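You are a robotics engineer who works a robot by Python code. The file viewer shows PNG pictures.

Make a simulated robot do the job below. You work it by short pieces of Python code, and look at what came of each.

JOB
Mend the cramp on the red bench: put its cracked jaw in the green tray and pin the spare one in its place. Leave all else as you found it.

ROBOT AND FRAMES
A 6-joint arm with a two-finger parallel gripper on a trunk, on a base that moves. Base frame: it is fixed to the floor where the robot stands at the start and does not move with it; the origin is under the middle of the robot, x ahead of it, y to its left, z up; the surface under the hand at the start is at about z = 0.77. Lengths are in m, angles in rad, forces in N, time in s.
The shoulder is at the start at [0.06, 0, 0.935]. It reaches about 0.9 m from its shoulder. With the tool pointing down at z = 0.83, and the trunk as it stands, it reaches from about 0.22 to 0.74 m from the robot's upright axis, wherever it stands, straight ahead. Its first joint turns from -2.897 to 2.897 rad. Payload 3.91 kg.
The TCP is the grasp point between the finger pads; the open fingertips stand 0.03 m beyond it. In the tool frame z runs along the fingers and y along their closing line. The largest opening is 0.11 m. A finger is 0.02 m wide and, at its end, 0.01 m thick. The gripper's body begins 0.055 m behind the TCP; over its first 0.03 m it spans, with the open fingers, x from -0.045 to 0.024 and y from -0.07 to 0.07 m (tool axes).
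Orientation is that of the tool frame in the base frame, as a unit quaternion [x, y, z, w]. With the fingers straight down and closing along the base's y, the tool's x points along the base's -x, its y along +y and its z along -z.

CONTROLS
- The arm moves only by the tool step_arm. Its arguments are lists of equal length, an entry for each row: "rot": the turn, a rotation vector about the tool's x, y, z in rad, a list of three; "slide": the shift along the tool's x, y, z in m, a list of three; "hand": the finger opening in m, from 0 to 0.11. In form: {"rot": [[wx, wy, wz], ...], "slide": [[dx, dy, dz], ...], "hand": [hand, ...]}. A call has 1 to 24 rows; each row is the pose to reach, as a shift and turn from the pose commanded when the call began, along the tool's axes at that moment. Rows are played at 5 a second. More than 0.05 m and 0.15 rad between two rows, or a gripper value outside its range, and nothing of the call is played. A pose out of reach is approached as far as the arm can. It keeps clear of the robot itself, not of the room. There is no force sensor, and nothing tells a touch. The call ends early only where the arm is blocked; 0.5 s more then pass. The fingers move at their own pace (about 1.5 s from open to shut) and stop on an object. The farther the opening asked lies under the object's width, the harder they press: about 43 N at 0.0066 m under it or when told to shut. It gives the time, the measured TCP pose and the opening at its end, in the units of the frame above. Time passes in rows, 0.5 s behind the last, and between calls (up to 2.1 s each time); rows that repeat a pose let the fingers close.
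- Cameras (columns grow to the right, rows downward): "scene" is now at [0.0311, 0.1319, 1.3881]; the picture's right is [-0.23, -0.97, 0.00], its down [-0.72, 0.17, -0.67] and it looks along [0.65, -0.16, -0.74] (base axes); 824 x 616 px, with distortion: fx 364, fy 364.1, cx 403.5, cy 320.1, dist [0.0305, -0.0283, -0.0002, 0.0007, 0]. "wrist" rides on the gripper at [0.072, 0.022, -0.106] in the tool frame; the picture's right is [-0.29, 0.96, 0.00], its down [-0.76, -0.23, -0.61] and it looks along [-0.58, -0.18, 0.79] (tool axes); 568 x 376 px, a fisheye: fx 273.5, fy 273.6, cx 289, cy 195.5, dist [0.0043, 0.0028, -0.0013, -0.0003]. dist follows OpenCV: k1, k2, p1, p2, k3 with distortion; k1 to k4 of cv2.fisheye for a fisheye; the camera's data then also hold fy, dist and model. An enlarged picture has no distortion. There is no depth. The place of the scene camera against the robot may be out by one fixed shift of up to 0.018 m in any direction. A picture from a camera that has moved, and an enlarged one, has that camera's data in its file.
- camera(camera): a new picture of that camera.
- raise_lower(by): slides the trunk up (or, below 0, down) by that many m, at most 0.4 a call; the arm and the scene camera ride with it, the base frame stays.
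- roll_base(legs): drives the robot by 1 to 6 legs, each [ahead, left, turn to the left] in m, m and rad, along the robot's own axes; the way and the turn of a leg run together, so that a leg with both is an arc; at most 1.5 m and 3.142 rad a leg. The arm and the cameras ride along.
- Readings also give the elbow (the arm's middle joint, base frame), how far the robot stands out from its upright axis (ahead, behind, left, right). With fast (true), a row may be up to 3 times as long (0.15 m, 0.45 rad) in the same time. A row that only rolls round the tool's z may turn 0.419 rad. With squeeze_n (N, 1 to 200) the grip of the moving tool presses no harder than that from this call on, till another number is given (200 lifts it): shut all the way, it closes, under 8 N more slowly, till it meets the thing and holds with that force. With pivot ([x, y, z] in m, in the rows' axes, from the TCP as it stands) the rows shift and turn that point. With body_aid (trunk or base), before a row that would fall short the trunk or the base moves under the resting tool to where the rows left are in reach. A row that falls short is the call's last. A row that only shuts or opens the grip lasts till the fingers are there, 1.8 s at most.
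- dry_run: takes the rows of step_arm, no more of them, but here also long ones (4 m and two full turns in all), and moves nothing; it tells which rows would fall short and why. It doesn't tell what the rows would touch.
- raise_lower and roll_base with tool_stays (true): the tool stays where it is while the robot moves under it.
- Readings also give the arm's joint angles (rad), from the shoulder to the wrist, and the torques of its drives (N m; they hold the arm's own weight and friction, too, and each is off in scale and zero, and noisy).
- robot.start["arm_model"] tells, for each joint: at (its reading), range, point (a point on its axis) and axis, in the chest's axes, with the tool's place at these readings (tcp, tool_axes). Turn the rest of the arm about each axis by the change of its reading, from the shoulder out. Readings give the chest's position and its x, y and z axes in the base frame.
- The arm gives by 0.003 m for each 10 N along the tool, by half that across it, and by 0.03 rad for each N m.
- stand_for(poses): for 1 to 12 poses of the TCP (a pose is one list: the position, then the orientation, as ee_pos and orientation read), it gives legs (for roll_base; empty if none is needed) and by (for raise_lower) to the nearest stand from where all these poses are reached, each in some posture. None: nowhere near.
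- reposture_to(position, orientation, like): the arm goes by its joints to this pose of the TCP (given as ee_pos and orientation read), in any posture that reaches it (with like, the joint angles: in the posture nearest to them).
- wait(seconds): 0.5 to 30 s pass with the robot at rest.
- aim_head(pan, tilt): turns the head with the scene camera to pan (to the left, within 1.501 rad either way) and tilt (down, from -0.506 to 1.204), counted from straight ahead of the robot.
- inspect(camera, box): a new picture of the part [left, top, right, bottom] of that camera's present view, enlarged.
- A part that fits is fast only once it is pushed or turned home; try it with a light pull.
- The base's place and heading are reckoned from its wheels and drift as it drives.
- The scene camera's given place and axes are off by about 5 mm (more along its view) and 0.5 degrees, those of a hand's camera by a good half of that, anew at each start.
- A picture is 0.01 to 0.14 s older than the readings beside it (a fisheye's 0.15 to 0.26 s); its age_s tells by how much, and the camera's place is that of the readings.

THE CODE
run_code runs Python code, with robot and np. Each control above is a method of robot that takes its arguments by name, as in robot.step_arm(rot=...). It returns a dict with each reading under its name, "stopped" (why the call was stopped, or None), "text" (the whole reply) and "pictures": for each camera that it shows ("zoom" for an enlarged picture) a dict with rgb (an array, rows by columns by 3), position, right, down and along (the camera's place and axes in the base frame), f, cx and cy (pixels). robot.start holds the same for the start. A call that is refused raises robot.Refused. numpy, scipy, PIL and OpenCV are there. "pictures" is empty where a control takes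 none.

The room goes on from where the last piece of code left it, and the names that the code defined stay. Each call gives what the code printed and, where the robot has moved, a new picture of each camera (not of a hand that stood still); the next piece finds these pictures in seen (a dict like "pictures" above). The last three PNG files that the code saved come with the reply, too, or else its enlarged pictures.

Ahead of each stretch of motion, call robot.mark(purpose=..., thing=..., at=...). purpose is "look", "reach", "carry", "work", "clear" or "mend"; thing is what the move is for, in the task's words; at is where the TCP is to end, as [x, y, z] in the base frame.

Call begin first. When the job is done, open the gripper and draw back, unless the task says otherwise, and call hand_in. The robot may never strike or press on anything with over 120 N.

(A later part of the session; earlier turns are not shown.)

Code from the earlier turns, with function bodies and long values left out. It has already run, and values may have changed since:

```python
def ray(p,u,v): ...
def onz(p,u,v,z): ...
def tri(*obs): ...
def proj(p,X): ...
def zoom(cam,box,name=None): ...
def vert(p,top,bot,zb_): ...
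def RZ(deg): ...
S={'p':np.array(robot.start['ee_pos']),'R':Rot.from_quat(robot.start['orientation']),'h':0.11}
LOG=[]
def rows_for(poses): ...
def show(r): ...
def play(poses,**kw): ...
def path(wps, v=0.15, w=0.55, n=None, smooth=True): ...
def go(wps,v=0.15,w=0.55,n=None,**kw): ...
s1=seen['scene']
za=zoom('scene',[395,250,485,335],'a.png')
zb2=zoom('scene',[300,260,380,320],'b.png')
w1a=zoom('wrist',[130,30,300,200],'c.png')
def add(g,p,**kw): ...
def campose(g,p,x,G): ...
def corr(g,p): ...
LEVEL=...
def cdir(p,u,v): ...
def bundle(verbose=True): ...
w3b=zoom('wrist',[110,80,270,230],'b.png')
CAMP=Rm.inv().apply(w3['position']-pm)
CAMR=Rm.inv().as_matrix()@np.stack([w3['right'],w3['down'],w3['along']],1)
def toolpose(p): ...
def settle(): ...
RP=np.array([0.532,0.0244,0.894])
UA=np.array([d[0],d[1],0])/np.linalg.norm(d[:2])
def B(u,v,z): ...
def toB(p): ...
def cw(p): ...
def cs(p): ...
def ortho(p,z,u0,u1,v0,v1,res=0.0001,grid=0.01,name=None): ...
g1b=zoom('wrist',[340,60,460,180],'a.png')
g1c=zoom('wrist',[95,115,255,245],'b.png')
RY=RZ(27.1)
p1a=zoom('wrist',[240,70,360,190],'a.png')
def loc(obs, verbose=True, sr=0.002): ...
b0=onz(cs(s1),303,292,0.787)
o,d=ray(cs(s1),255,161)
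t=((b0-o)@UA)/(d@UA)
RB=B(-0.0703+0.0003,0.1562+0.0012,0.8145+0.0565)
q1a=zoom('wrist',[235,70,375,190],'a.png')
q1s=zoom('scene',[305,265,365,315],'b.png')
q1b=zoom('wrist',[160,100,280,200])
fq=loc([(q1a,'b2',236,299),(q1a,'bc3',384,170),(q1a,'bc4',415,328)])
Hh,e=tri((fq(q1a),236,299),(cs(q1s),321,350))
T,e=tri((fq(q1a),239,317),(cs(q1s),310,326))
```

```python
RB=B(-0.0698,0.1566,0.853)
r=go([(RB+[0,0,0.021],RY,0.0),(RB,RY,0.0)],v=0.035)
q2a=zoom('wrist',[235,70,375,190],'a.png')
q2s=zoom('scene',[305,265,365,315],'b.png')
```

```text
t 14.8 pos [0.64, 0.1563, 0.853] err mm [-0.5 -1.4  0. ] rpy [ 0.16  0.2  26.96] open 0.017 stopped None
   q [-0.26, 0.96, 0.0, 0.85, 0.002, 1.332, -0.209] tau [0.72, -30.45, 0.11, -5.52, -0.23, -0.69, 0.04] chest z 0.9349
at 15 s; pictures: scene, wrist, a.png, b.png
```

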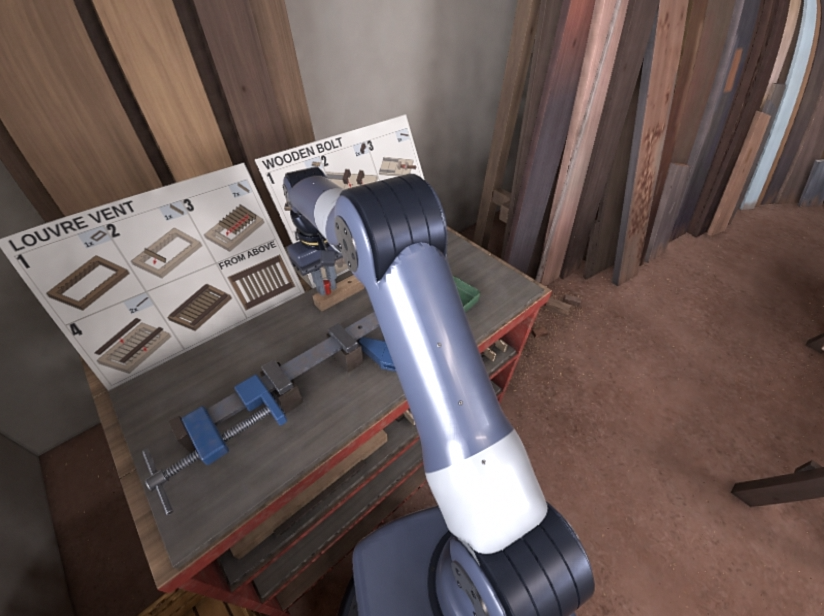

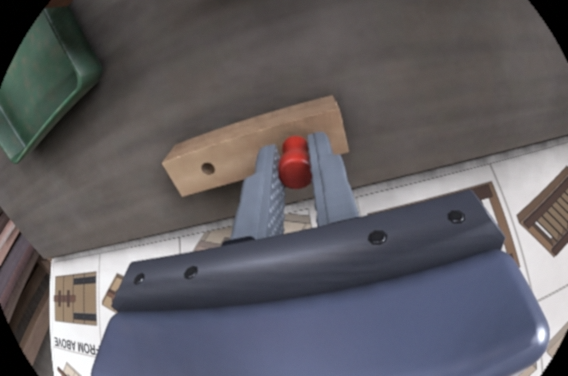

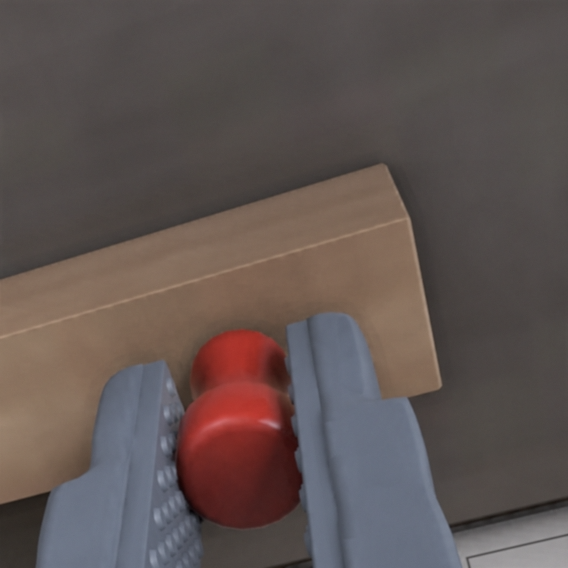

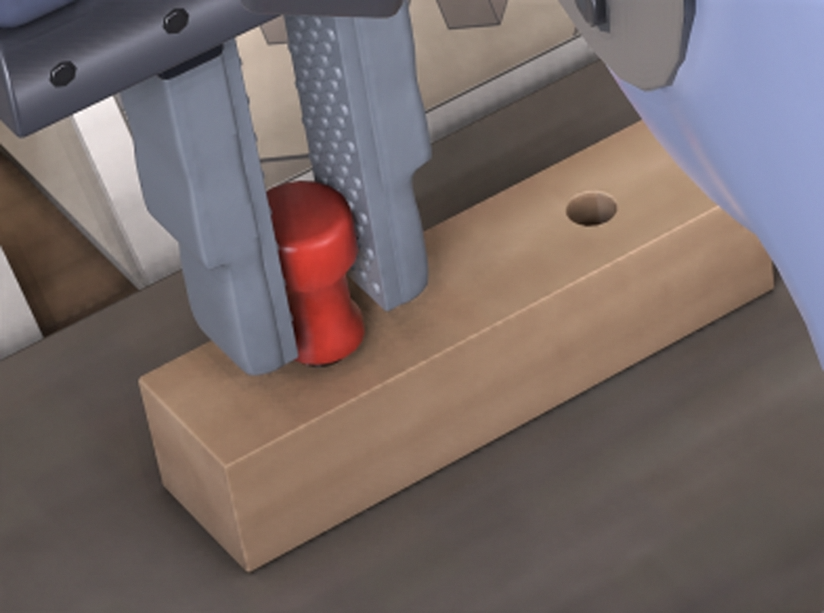

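```python
robot.mark(purpose='clear',thing='red pin',at=(RB+[0,0,0.045]).tolist())
r=play([(RB,RY,0.034)]+path([(RB+[0,0,0.04],RY,0.034)],v=0.1,n=3,smooth=False)[0:0])
YP=B(0.1243,0.0,0.8876)
robot.mark(purpose='reach',thing='yellow stop pin',at=YP.tolist())
r=go([(RB+[0,0,0.035],RY,0.034),(B(-0.05,0.14,0.915),RY,0.034),(B(0.10,0.02,0.935),RY,0.034),(YP+[0,0,0.033],RY,0.034),(YP,RY,0.034)],v=0.13)
r=settle()
y1a=zoom('wrist',[240,90,360,210],'a.png')
y1b=zoom('wrist',[330,50,520,190],'b.png')
y1s=zoom('scene',[405,245,475,315],'c.png')
```

```text
t 15.6 pos [0.6411, 0.1564, 0.8537] err mm [ 0.6 -1.3  0.7] rpy [ 0.05  0.22 26.82] open 0.0339 stopped None
   q [-0.262, 0.963, 0.0, 0.845, 0.002, 1.335, -0.208] tau [-0.07, -32.19, -0.19, -4.95, 0.07, -0.03, 0.06] chest z 0.9349
t 19.7 pos [0.5881, -0.0869, 0.8874] err mm [-0.8 -0.6 -0.2] rpy [ 0.05  0.22 26.82] open 0.0339 stopped None
   q [0.162, 0.744, 0.0, 1.138, 0.0, 1.264, -0.632] tau [-0.13, -26.51, -0.08, -4.94, 0.04, 0.02, 0.01] chest z 0.9349
t 20.2 pos [0.587, -0.0868, 0.8872] err mm [-1.9 -0.5 -0.4] rpy [ 0.05  0.22 26.82] open 0.0339 stopped None
   q [0.164, 0.742, 0.0, 1.138, 0.0, 1.264, -0.634] tau [0.11, -27.04, 0.22, -5.09, 0.07, 0.03, 0.04] chest z 0.9349
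at 20 s; pictures: scene, wrist, a.png, b.png, c.png
```

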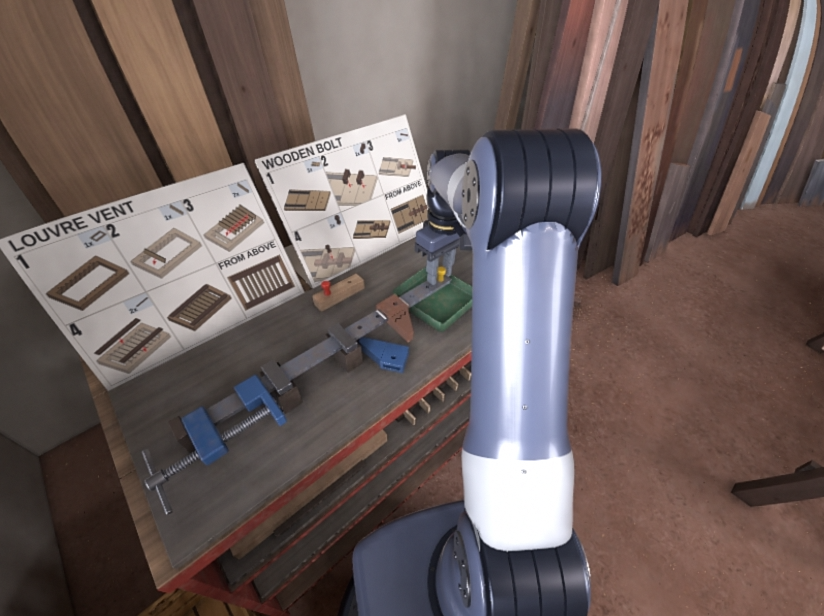

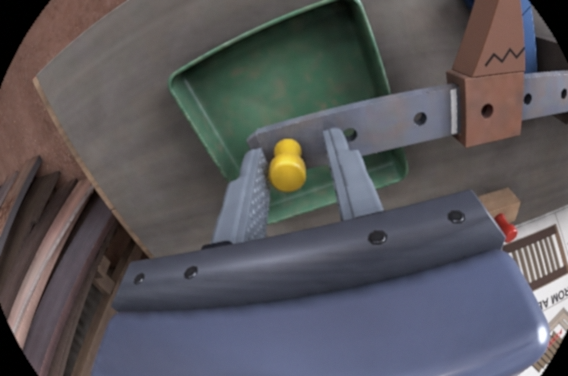

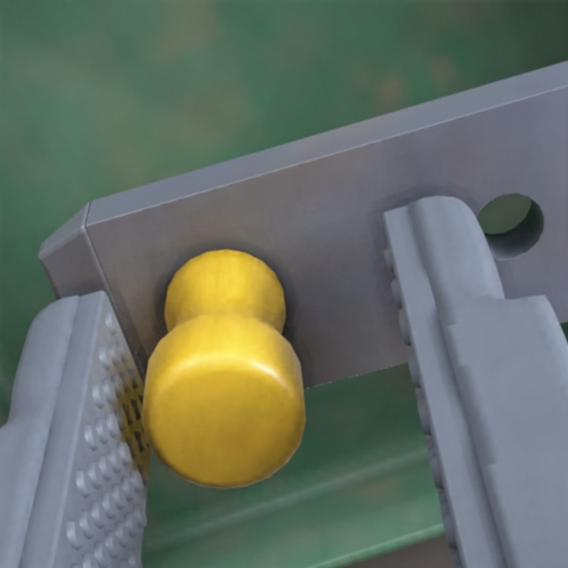

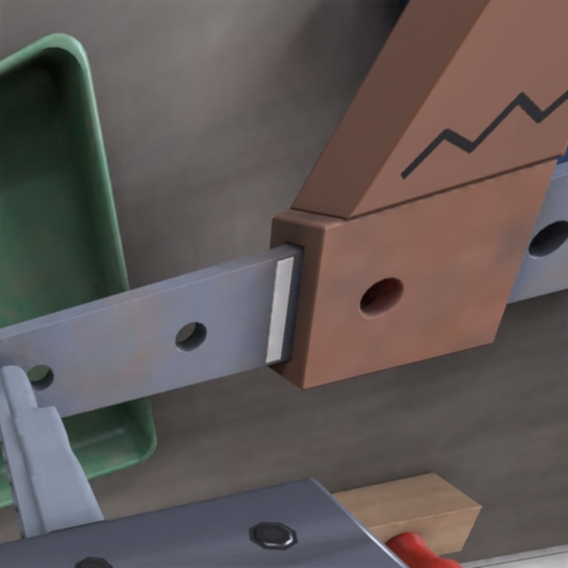

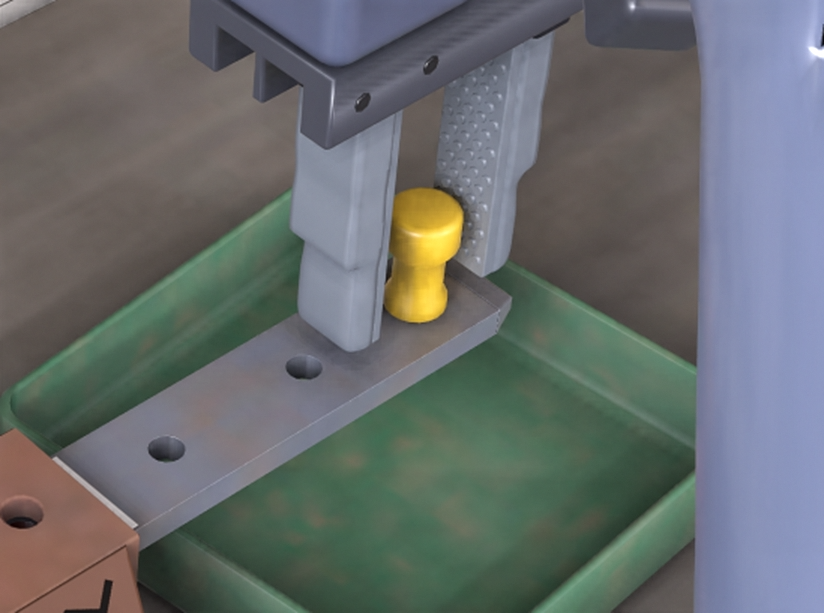

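```python
fy=loc([(y1a,'h5',510,226),(y1b,'h4',191,336),(y1b,'j4',303,389),(y1b,'j3',326,226),(y1b,'j1',493,343)])
T,e=tri((fy(y1a),225,418),(cs(y1s),427,208)); print('top',toB(T),e,fy.R.inv().apply(T-fy.p))
print(toB(onz(fy(y1a),225,418,0.8815)),'base',toB(onz(fy(y1a),225,305,0.853)),toB(onz(cs(y1s),416,298,0.853)))
print('cmd',toB(S['p']))
for u,v in [(85,227),(40,257),(568,83),(310,388)]: print(toB(onz(fy(y1a),u,v,0.8501)))
```

```text
read [ 0.1229 -0.0025  0.8879] true [0.1225 0.0002 0.887 ] rpy [-0.138   0.3191 26.8869] res [0.3 1.9 3.7 3.8 3.7]
top [ 0.1265 -0.0022  0.8817] [0.0, 0.0] [ 0.0023 -0.004   0.0052]
[ 0.1266 -0.0021  0.8815] base [ 0.1271 -0.0012  0.853 ] [ 0.1261 -0.0021  0.853 ]
cmd [ 0.1243 -0.      0.8876]
[ 0.1414 -0.0155  0.8501]
[ 0.1485 -0.0133  0.8501]
[ 0.0802 -0.016   0.8501]
[0.1201 0.016  0.8501]
at 20 s; pictures: none, as the robot has not moved
```

```python
YP=B(0.128,0.0,0.8876)
r=play([(B(0.1268,0,0.8876),RY,0.030),(YP,RY,0.026),(YP,RY,0.0)])
robot.mark(purpose='work',thing='yellow stop pin: pull it out of the bar',at=(YP+[0,0,0.04]).tolist())
r=go([(YP+[0,0,0.04],RY,0.0)],v=0.045)
r=settle()
y2a=zoom('wrist',[240,70,360,190],'a.png')
y2b=zoom('wrist',[330,50,520,190],'b.png')
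y2s=zoom('scene',[405,235,475,305],'c.png')
```

```text
t 21.4 pos [0.5901, -0.0905, 0.8864] err mm [-0.5 -0.9 -1.2] rpy [-0.16 -0.2  26.82] open 0.0171 stopped None
   q [0.168, 0.745, 0.0, 1.133, -0.002, 1.258, -0.637] tau [-0.61, -27.31, 0.17, -4.72, 0.23, 0.18, 0.06] chest z 0.9349
t 23.0 pos [0.589, -0.0892, 0.9277] err mm [-1.6  0.4  0.1] rpy [ 0.03  0.11 26.96] open 0.0171 stopped None
   q [0.169, 0.707, 0.0, 1.07, 0.0, 1.365, -0.641] tau [0.05, -26.41, 0.07, -5.18, 0.05, 0.03, 0.04] chest z 0.9349
t 23.5 pos [0.589, -0.0891, 0.9274] err mm [-1.6  0.5 -0.2] rpy [ 0.03  0.11 26.96] open 0.0171 stopped None
   q [0.169, 0.707, 0.0, 1.07, 0.0, 1.363, -0.641] tau [0.02, -26.66, 0.15, -5.18, 0.06, -0.01, 0.04] chest z 0.9349
at 24 s; pictures: scene, wrist, a.png, b.png, c.png
```

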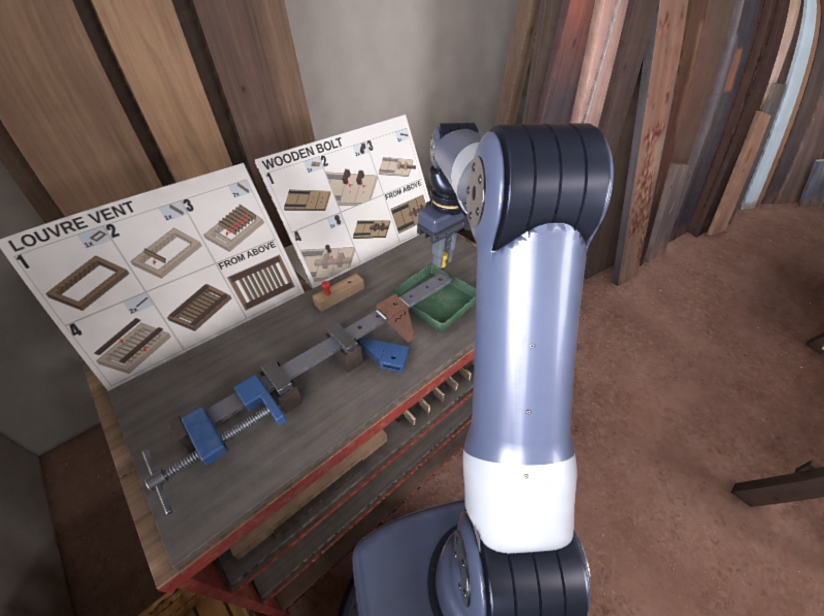

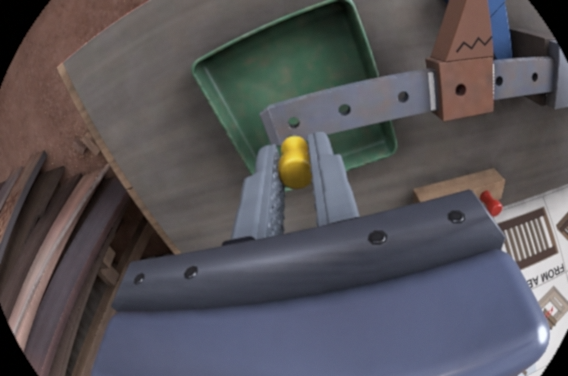

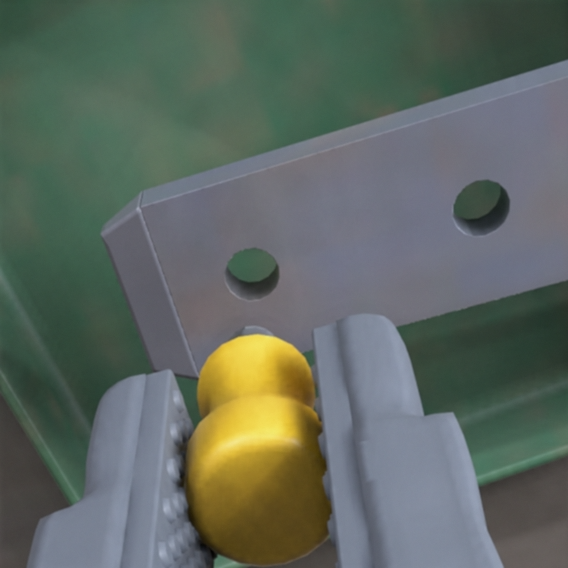

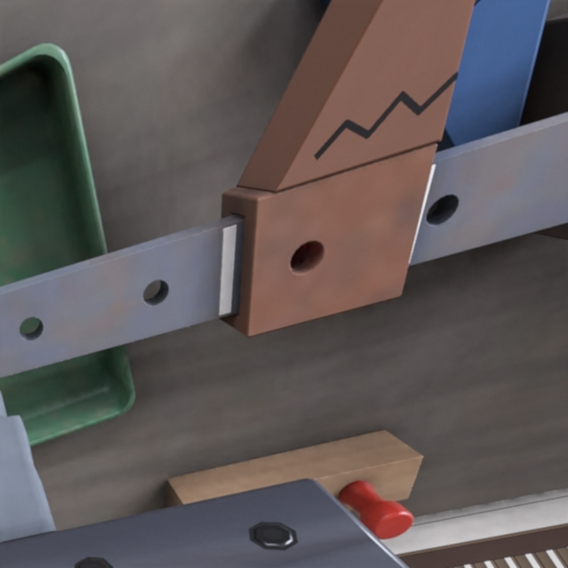

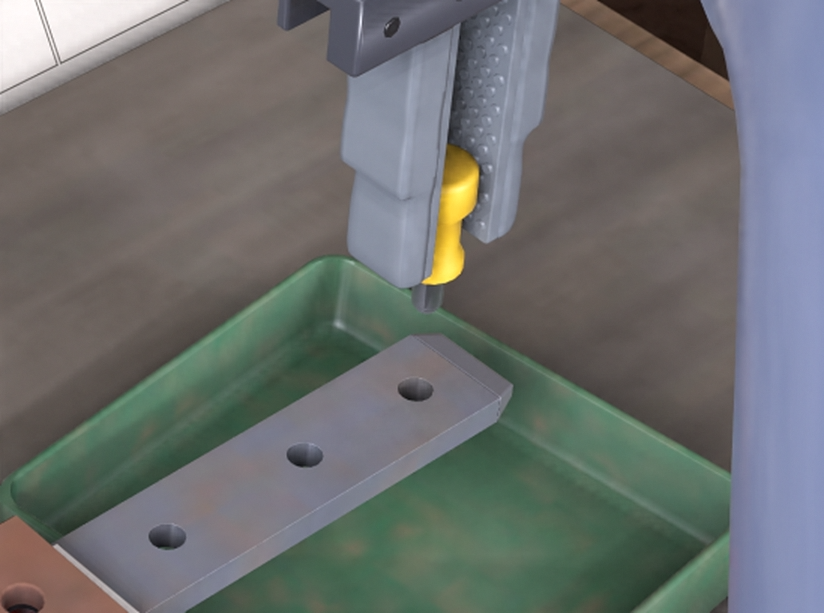

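```python
def atcmd(p,pos=None,R=None):
    pos=S['p'] if pos is None else np.array(pos); R=S['R'] if R is None else R
    q=dict(p); q['position']=pos+R.apply(CAMP); M=R.as_matrix()@CAMR; q['right'],q['down'],q['along']=M.T; return q
Pq=B(-0.07,0.1574,0.878); Py1=B(0.1243,0,0.8876); Py2=S['p'].copy()
add('G',atcmd(g1b,RP,RY),h1=(384,273),h2=(102,351)); add('G',atcmd(g1c,RP,RY),h4=(494,243),h5=(325,290))
add('P',atcmd(p1a,RP+[0,0,.045],RY),h2=(516,175),h4=(14,322))
add('Q',atcmd(q1a,Pq,RY),b2=(236,299),bc3=(384,170),bc4=(415,328)); add('Q',atcmd(q1b,Pq,RY),b1=(284,313),bc1=(82,282),bc2=(173,426))
add('Y1',atcmd(y1a,Py1,RY),h5=(510,226),e1=(85,227)); add('Y1',atcmd(y1b,Py1,RY),h4=(191,336),h5=(38,377))
add('Y2',atcmd(y2a),h5=(482,207),h6=(252,273),e1=(140,207)); add('Y2',atcmd(y2b),h2=(443,209),h4=(156,292),h5=(31,328),bc3=(423,456))
add('S',y2s,h4=(167,536),h5=(305,455),h6=(415,389),e1=(501,397))
add('S',q1s,b1=(591,208),b2=(321,350),bc3=(228,467),bc4=(139,381))
add('W2',w3b,e1=(124,319))
LEVEL[0]+=['h6','e1']
for n,p,u,v in [('tip',y2a,256,341)]: pass
X=bundle()
for n in ('h1','h2','h4','h5','h6','e1','b1','b2'): print(n,toB(X[n]))
```

```text
wrist mount [-0.0023  0.001  -0.0009  0.0023 -0.0037  0.0001] scene [-0.0121  0.003  -0.0053 -0.0073 -0.002   0.0001] finger [0.0096 0.0009 0.0301]
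{'G': [0.9, -0.1, 0.4, 0.5, -0.6, -1.3], 'P': [-0.1, -0.3, -0.2, -0.4, 0.2, -0.2], 'Q': [-0.0, 0.1, -0.1, 0.0, 0.1, 0.5], 'W0': [0.0, 0.1, 0.1, 0.2, 0.1, 0.7], 'W1': [-0.1, 0.1, -1.0, -0.5, 0.0, 0.7], 'W2': [-0.0, -0.6, 0.3, -0.6, 0.0, -0.4], 'Y1': [-0.5, 0.4, -0.0, 0.6, 0.5, -0.1], 'Y2': [0.1, 0.1, 0.2, -0.2, -0.1, 0.1]}
bad [('jt2', 'W1', 1.7), ('j3', 'S', 1.6), ('h5', 'Y1', 2.1), ('e1', 'S', 1.6)] rms 0.7009583195577346
fing [0.8 1.3 1.1 0.7 1.2 0.3 0.5 0.7 0.6 1.1 0.5 0.8 0.3 0.3 0.7 0.8]
b1 [0.6671 0.1041 0.8145]
b2 [0.6395 0.1576 0.8145]
bb1 [0.6674 0.0712 0.7868]
bc1 [0.6673 0.0711 0.8145]
bc2 [0.6938 0.0846 0.8145]
bc3 [0.6129 0.1773 0.8145]
bc4 [0.6391 0.1908 0.8145]
e1 [ 0.5837 -0.1097  0.8495]
h1 [0.4918 0.1046 0.8496]
h2 [0.5122 0.0643 0.8496]
h4 [ 0.5532 -0.0159  0.8495]
h5 [ 0.5738 -0.0561  0.8495]
h6 [ 0.5911 -0.0901  0.8495]
j1 [0.538  0.0635 0.8563]
j2 [0.4977 0.0432 0.8563]
j3 [ 0.5194 -0.0002  0.8563]
j4 [0.5609 0.0203 0.8563]
jt1 [0.4484 0.0183 0.8563]
jt2 [0.4541 0.0068 0.8563]
rt [0.5318 0.024  0.8878]
sbl [0.4311 0.0778 0.7867]
sbr [0.4106 0.0377 0.7867]
sfl [0.4749 0.0554 0.81  ]
sfr [0.4536 0.0152 0.81  ]
sh [0.4353 0.05   0.81  ]
ssl [0.4312 0.0778 0.8099]
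ssr [0.4106 0.0378 0.81  ]
st1 [0.5003 0.1035 0.81  ]
st2 [0.4896 0.1098 0.81  ]
yt [ 0.587  -0.0879  0.8817]
h1 [-0.0899  0.      0.8496]
h2 [-0.0447 -0.0001  0.8496]
h4 [0.0454 0.0001 0.8495]
h5 [0.0906 0.0002 0.8495]
h6 [0.1286 0.0002 0.8495]
e1 [ 0.1428 -0.0154  0.8495]
b1 [-0.01    0.156   0.8145]
b2 [-0.0701  0.1556  0.8145]
at 24 s; pictures: none, as the robot has not moved
```

```python
def cc(p,pos=None,R=None): return cw(atcmd(p,pos,R))
T,e=tri((cc(y2a),256,341),(cs(y2s),426,305)); print('tip',toB(T),e,S['R'].inv().apply(T-S['p']))
YB=B(-0.010,0.1562,0.853)
robot.mark(purpose='carry',thing='yellow stop pin to the wooden pin block',at=YB.tolist())
r=go([(B(0.03,0.115,0.915),RY,0.0),(B(-0.005,0.15,0.89),RY,0.0),(YB+[0,0,0.017],RY,0.0)],v=0.13)
r=settle()
q3a=zoom('wrist',[255,90,335,170],'a.png')
q3s=zoom('scene',[315,260,375,310],'b.png')
```

```text
tip [ 0.1282 -0.0011  0.8777] [0.0001, 0.0001] [ 0.0011 -0.0002  0.0499]
t 26.7 pos [0.6679, 0.1017, 0.8688] err mm [ 0.6 -2.6 -1.2] rpy [ 0.03  0.11 26.82] open 0.0171 stopped None
   q [-0.166, 0.991, 0.0, 0.744, 0.0, 1.405, -0.305] tau [0.09, -32.04, 0.01, -5.56, 0.11, 0.04, -0.02] chest z 0.9349
t 27.2 pos [0.6679, 0.1018, 0.8687] err mm [ 0.6 -2.5 -1.3] rpy [-0.08  0.14 26.82] open 0.0171 stopped None
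   q [-0.166, 0.993, 0.0, 0.744, 0.0, 1.405, -0.305] tau [-0.06, -32.65, -0.13, -5.26, 0.06, 0.02, 0.02] chest z 0.9349
at 27 s; pictures: scene, wrist, a.png, b.png
```

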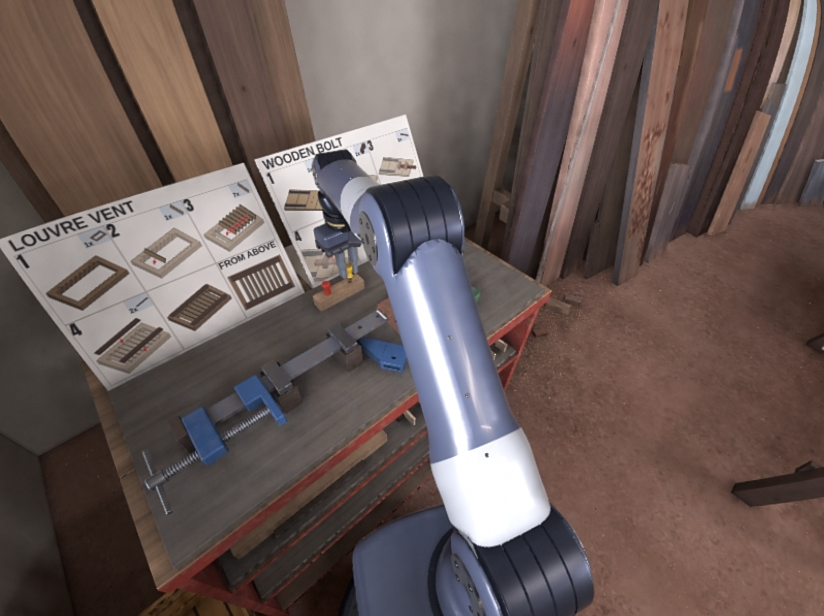

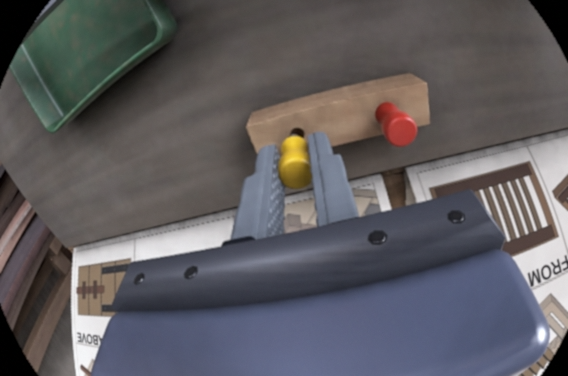

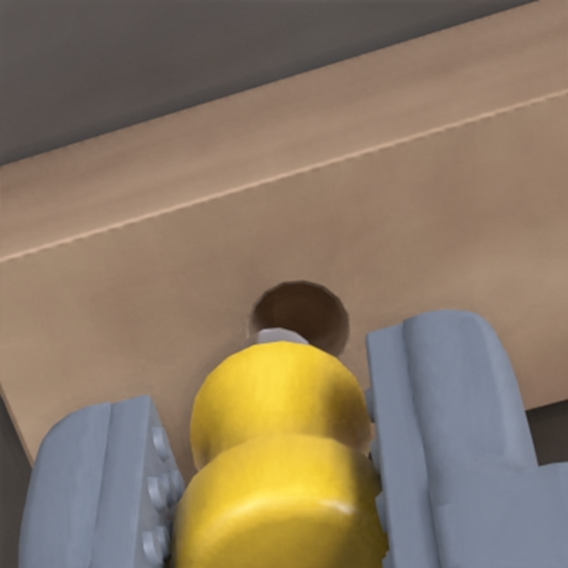

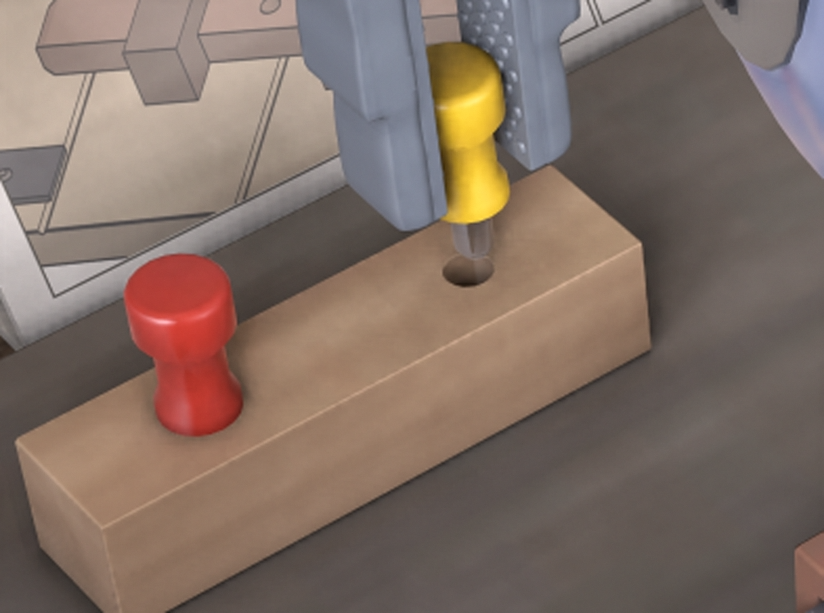

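```python
fq=loc([(q3a,'b1',299,326)])
Hh,e=tri((fq(q3a),299,326),(cs(q3s),468,270)); print('hole',toB(Hh),e)
T,e=tri((fq(q3a),279,353),(cs(q3s),473,248)); print('tip',toB(T),e,fq.R.inv().apply(T-fq.p))
print('cmd',toB(S['p']))
print('hole in tool (cmd)',toB(onz(cc(q3a),299,326,0.8145)))
```

```text
read [-0.0081  0.1554  0.8685] true [-0.0083  0.1568  0.8691] rpy [-0.1579 -0.0527 26.9036] res [0.3]
hole [-0.01    0.156   0.8145] [0.0, 0.0]
tip [-0.0079  0.1563  0.8186] [0.0001, 0.0001] [ 0.0005 -0.0002  0.0505]
cmd [-0.01    0.1562  0.87  ]
hole in tool (cmd) [-0.0117  0.1557  0.8145]
at 27 s; pictures: none, as the robot has not moved
```

```python
YB=B(-0.0116,0.156,0.8535)
r=play([(YB+[0,0,0.016],RY,0.0),(YB+[0,0,0.0135],RY,0.0),(YB+[0,0,0.009],RY,0.0),(YB+[0,0,0.004],RY,0.0),(YB,RY,0.0)])
q4a=zoom('wrist',[235,70,375,190],'a.png')
q4s=zoom('scene',[315,260,375,310],'b.png')
```

```text
t 28.5 pos [0.6673, 0.1027, 0.8536] err mm [ 0.9 -2.9  0.1] rpy [ 0.16  0.2  26.96] open 0.0171 stopped None
   q [-0.168, 1.007, 0.0, 0.761, 0.002, 1.375, -0.304] tau [0.56, -32.31, 0.1, -5.34, -0.15, -0.81, 0.02] chest z 0.9349
at 29 s; pictures: scene, wrist, a.png, b.png
```

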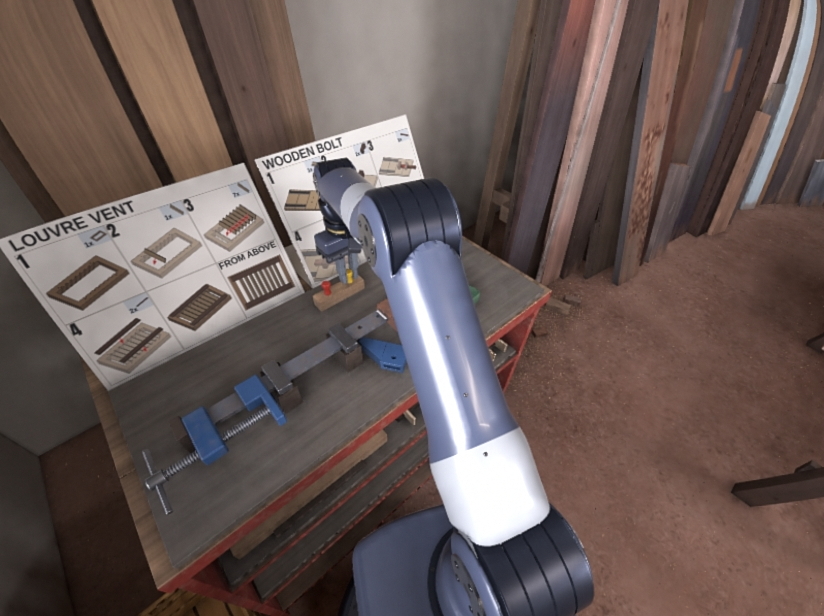

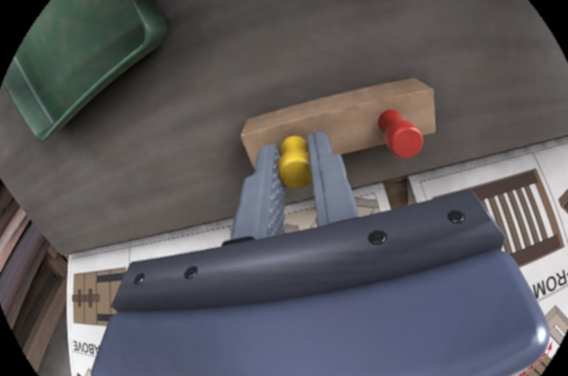

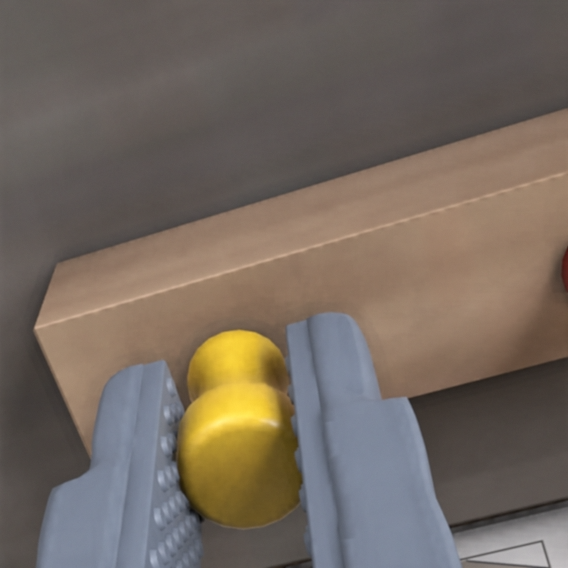

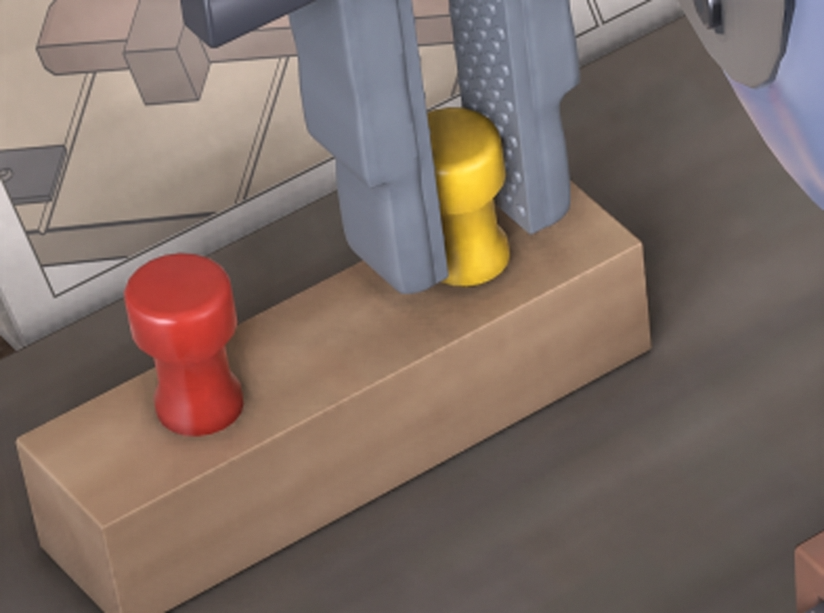

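```python
print('bar side',toB(vert(cs(y2s),(497,419),(501,397),0.8495)[1]))
robot.mark(purpose='clear',thing='yellow stop pin',at=(YB+[0,0,0.04]).tolist())
r=play([(YB,RY,0.034)])
JG=B(-0.0083,-0.005,0.882)
robot.mark(purpose='reach',thing='cracked jaw',at=JG.tolist())
r=go([(YB+[0,0,0.033],RY,0.034),(B(-0.011,0.13,0.908),RY,0.045),(B(-0.0085,0.015,0.912),RY,0.063),(JG+[0,0,0.017],RY,0.063),(JG,RY,0.063)],v=0.11)
r=settle()
j1a=zoom('wrist',[200,50,400,230],'a.png')
j1s=zoom('scene',[362,280,432,345],'b.png')
```

```text
bar side [ 0.1429 -0.0161  0.8421]
t 29.3 pos [0.6682, 0.1015, 0.8533] err mm [ 1.8 -4.1 -0.2] rpy [ 0.08  0.33 26.82] open 0.0341 stopped None
   q [-0.166, 1.009, 0.0, 0.757, 0.002, 1.379, -0.304] tau [-0.17, -32.81, 0.03, -4.98, 0.06, -0.06, 0.04] chest z 0.9349
t 32.3 pos [0.5243, 0.0269, 0.8817] err mm [-0.1 -2.8 -0.3] rpy [ 0.    0.   26.96] open 0.0629 stopped None
   q [-0.058, 0.574, 0.0, 1.436, 0.0, 1.131, -0.414] tau [-0.17, -22.44, -0.03, -4.87, 0.05, 0.13, 0.04] chest z 0.9349
t 32.8 pos [0.5244, 0.0269, 0.8819] err mm [ 0.  -2.8 -0.1] rpy [ 0.    0.   26.96] open 0.0629 stopped None
   q [-0.058, 0.574, 0.0, 1.435, 0.0, 1.131, -0.412] tau [-0.14, -22.36, 0.0, -4.72, 0.06, 0.0, 0.02] chest z 0.9349
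at 33 s; pictures: scene, wrist, a.png, b.png
```

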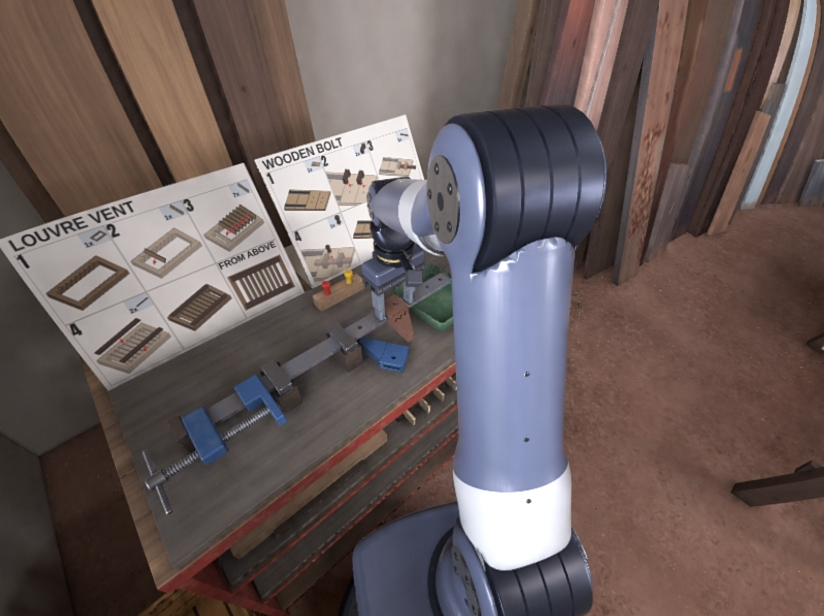

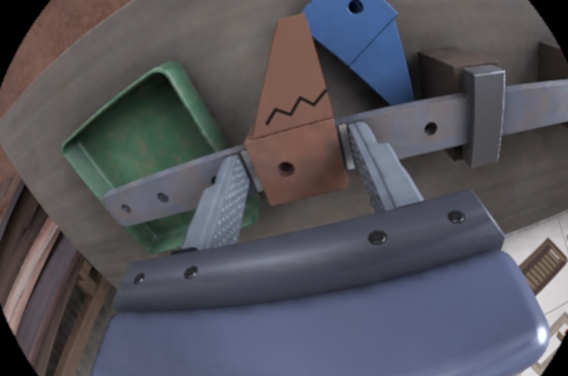

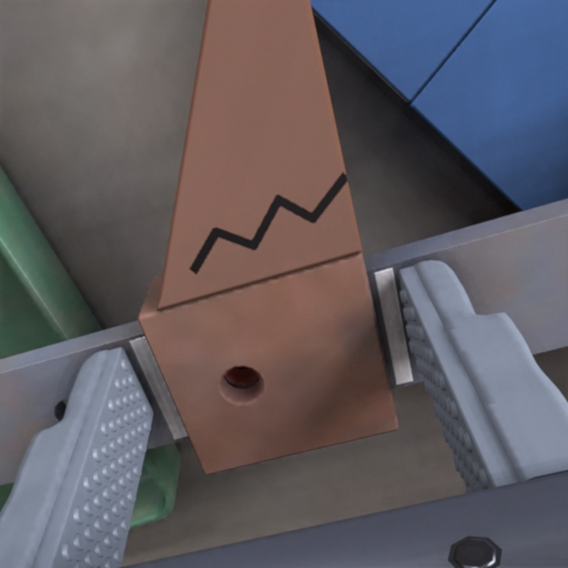

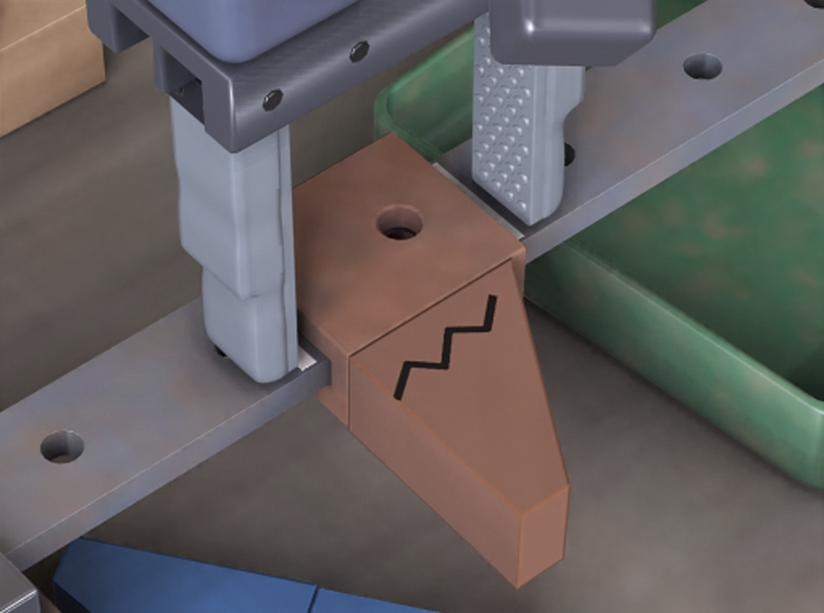

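```python
j1b=zoom('wrist',[90,150,210,240],'a.png'); j1c=zoom('wrist',[390,80,480,170],'b.png')
print(LOG[-1]['robot x, y, heading'],LOG[-1]['chest position'],LOG[-1]['chest axes'])
for n in('h5','h6'): print(n,proj(cc(j1b),X[n]))
print(proj(cc(j1c),X['h1']))
print([toB(onz(cc(j1a),u,v,0.8563)) for u,v in [(242,385),(398,428),(362,252),(139,318),(207,474)]])
# fingertips from the scene camera
for nm,(u,v),loc_ in [('R near',(531,225),[0.0096,-0.0324,0.03]),('R far',(473,176),[-0.0096,-0.0324,0.03]),('L near',(297,365),[0.0096,0.0324,0.03])]:
    print(nm,(u,v),proj(cs(j1s),S['p']+S['R'].apply(loc_)))
```

```text
[0.0016, -0.0029, 0.001] [-0.0001, -0.0003, 0.9349] [[1.0, 0.0, -0.0008], [0.0, 1.0, -0.0005], [0.0008, 0.0005, 1.0]]
h5 [[372.5157 293.7978]]
h6 [[202.3578 338.4076]]
[[207.8213 336.0726]]
[array([-0.0006,  0.0008,  0.8563]), array([-0.0335,  0.0236,  0.8563]), array([-0.0335, -0.0226,  0.8563]), array([ 0.0159, -0.022 ,  0.8563]), array([0.0161, 0.024 , 0.8563])]
R near (531, 225) [[524.1705 223.9268]]
R far (473, 176) [[466.9448 176.8494]]
L near (297, 365) [[291.6622 365.3423]]
at 33 s; pictures: a.png, b.png
```

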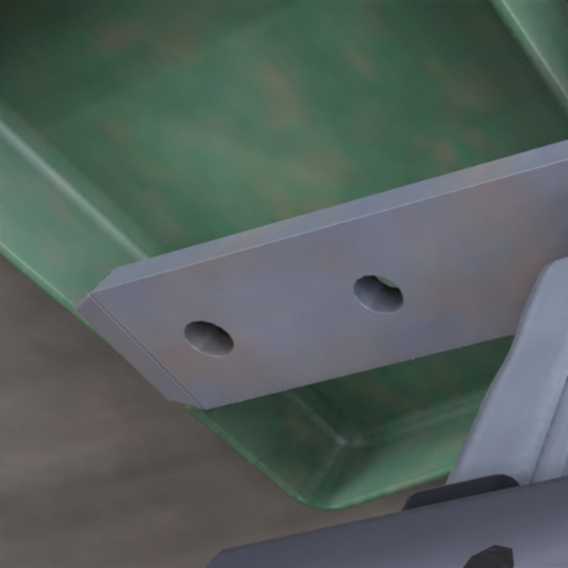

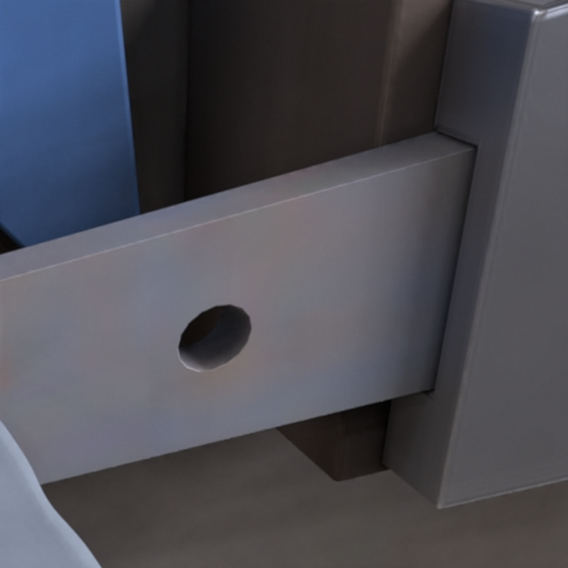

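```python
JG=B(-0.0089,-0.0048,0.8815)
r=play([(JG,RY,0.058),(JG,RY,0.0)])
r=settle()
k1a=zoom('wrist',[195,0,405,210],'a.png')
k1s=zoom('scene',[362,280,432,345],'b.png')
k1w=robot.camera(camera='wrist')['pictures']['wrist']
```

```text
t 34.2 pos [0.5244, 0.0274, 0.8813] err mm [ 0.1 -2.9 -0.2] rpy [ 0.    0.   26.96] open 0.0494 stopped None
   q [-0.059, 0.574, 0.0, 1.436, 0.0, 1.129, -0.412] tau [0.24, -23.36, 0.03, -4.33, -0.15, 0.45, 0.06] chest z 0.9349
t 34.7 pos [0.5244, 0.0274, 0.8813] err mm [ 0.1 -2.9 -0.2] rpy [ 0.    0.   26.96] open 0.0494 stopped None
   q [-0.059, 0.574, 0.0, 1.436, 0.0, 1.129, -0.412] tau [0.31, -22.98, 0.03, -4.44, -0.09, 0.56, 0.0] chest z 0.9349
at 35 s; pictures: scene, wrist, a.png, b.png
```

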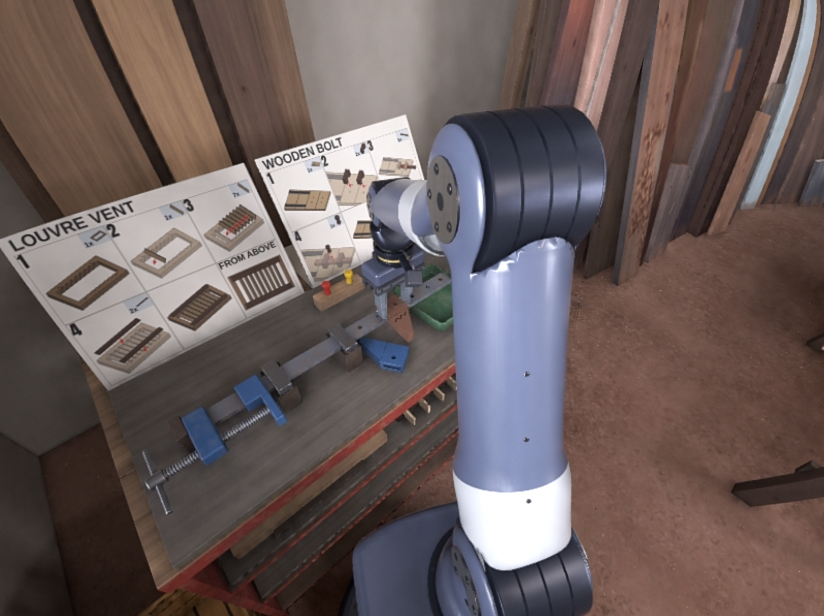

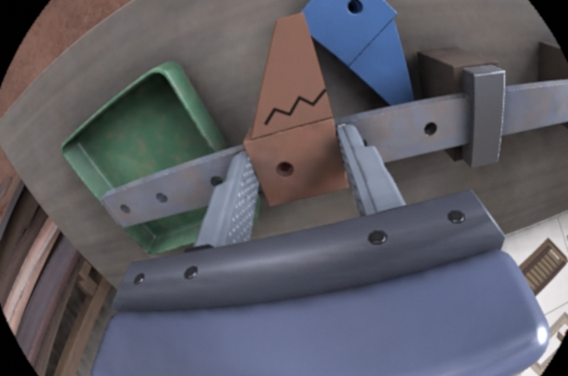

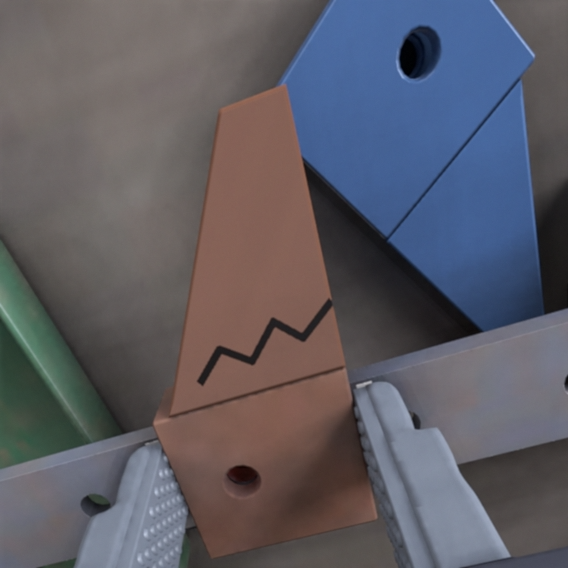

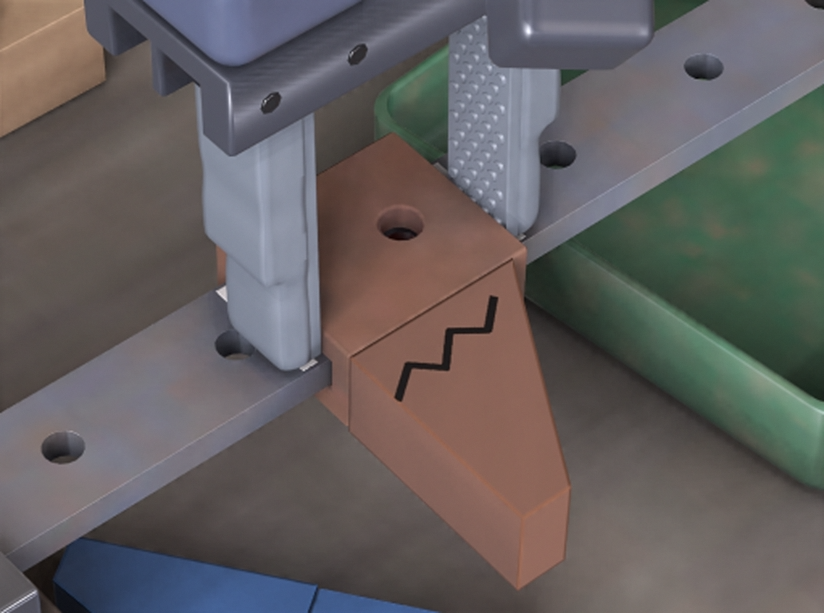

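```python
JE=B(-0.0089+0.189,-0.0046,0.8819)
robot.mark(purpose='work',thing='cracked jaw: slide it off the bar',at=JE.tolist())
r=go([(JG+0.008*UA+[0,0,0.0004],RY,0.0),(JE,RY,0.0)],v=0.06)
r=settle()
k2a=zoom('wrist',[195,0,405,210],'a.png')
k2s=zoom('scene',[420,245,490,310],'b.png')
k2w=robot.camera(camera='wrist')['pictures']['wrist']
k2b=zoom('wrist',[320,60,480,200],'c.png')
```

```text
t 39.3 pos [0.61, -0.1384, 0.881] err mm [-0.1 -0.3 -0.9] rpy [ 0.08 -0.14 26.96] open 0.0494 stopped None
   q [0.248, 0.831, 0.0, 0.997, 0.0, 1.312, -0.719] tau [0.07, -33.18, 0.0, -6.34, 0.03, 0.17, -0.01] chest z 0.9349
t 39.8 pos [0.61, -0.1385, 0.8809] err mm [-0.1 -0.4 -1. ] rpy [ 0.08 -0.14 26.96] open 0.0494 stopped None
   q [0.248, 0.831, 0.0, 0.997, 0.002, 1.312, -0.719] tau [-0.06, -33.26, 0.09, -5.95, 0.03, 0.13, -0.01] chest z 0.9349
at 40 s; pictures: scene, wrist, a.png, b.png, c.png
```

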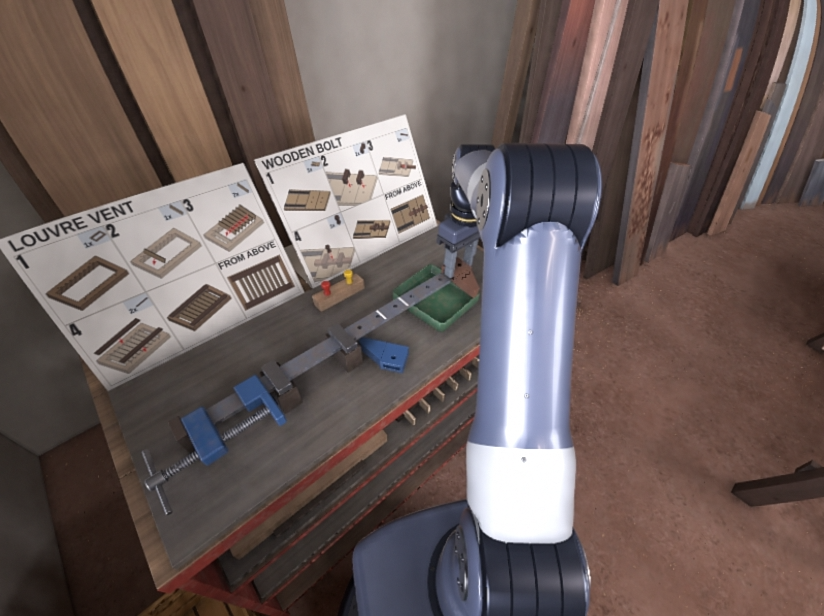

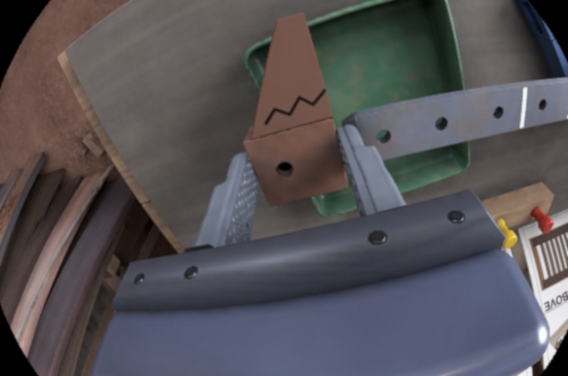

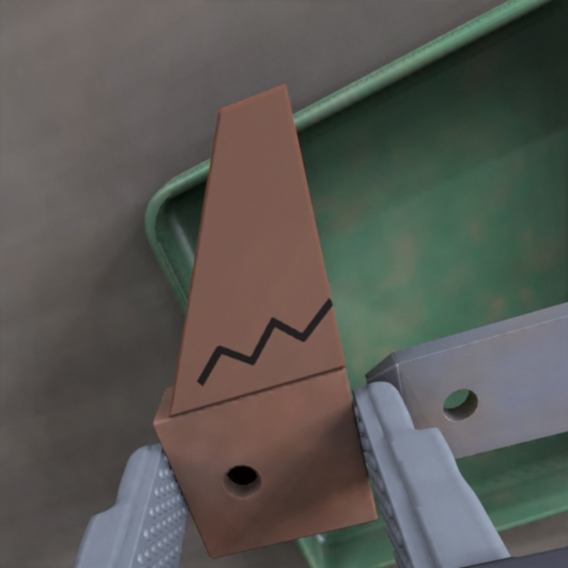

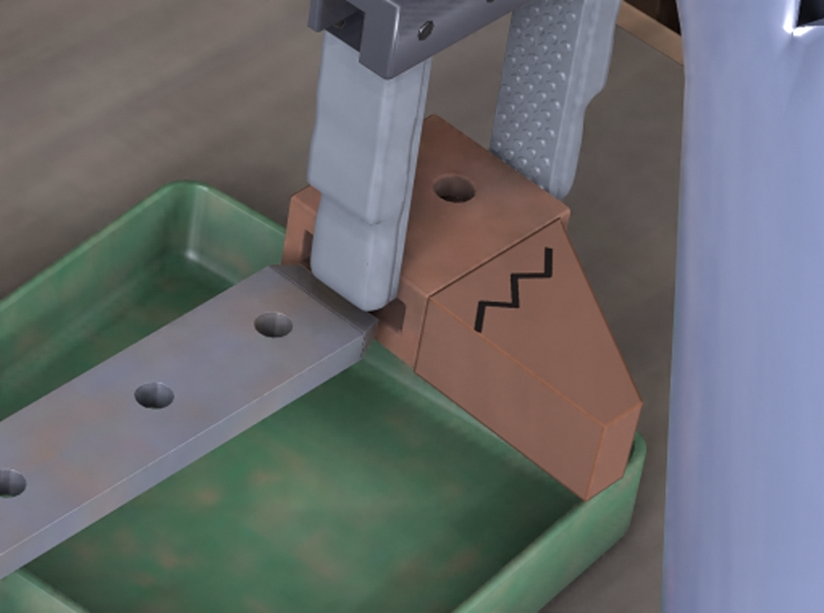

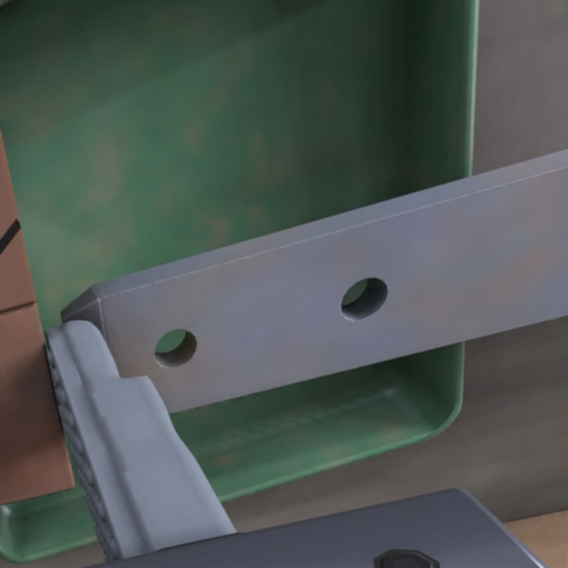

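```python
sc=robot.camera(camera='scene')['pictures']['scene']
ts=zoom('scene',[385,255,490,340],'c.png')
A=ortho(cc(k2w),0.8134,0.03,0.23,-0.10,0.10,res=0.00025,name='a.png')
Bq=ortho(cs(ts),0.8134,0.03,0.23,-0.10,0.10,res=0.00025,name='b.png')
print(proj(cc(k2b),X['h5']),proj(cc(k2b),X['h6']))
```

```text
[[361.7121 304.2098]] [[173.5103 353.596 ]]
at 40 s; pictures: c.png, a.png, b.png
```

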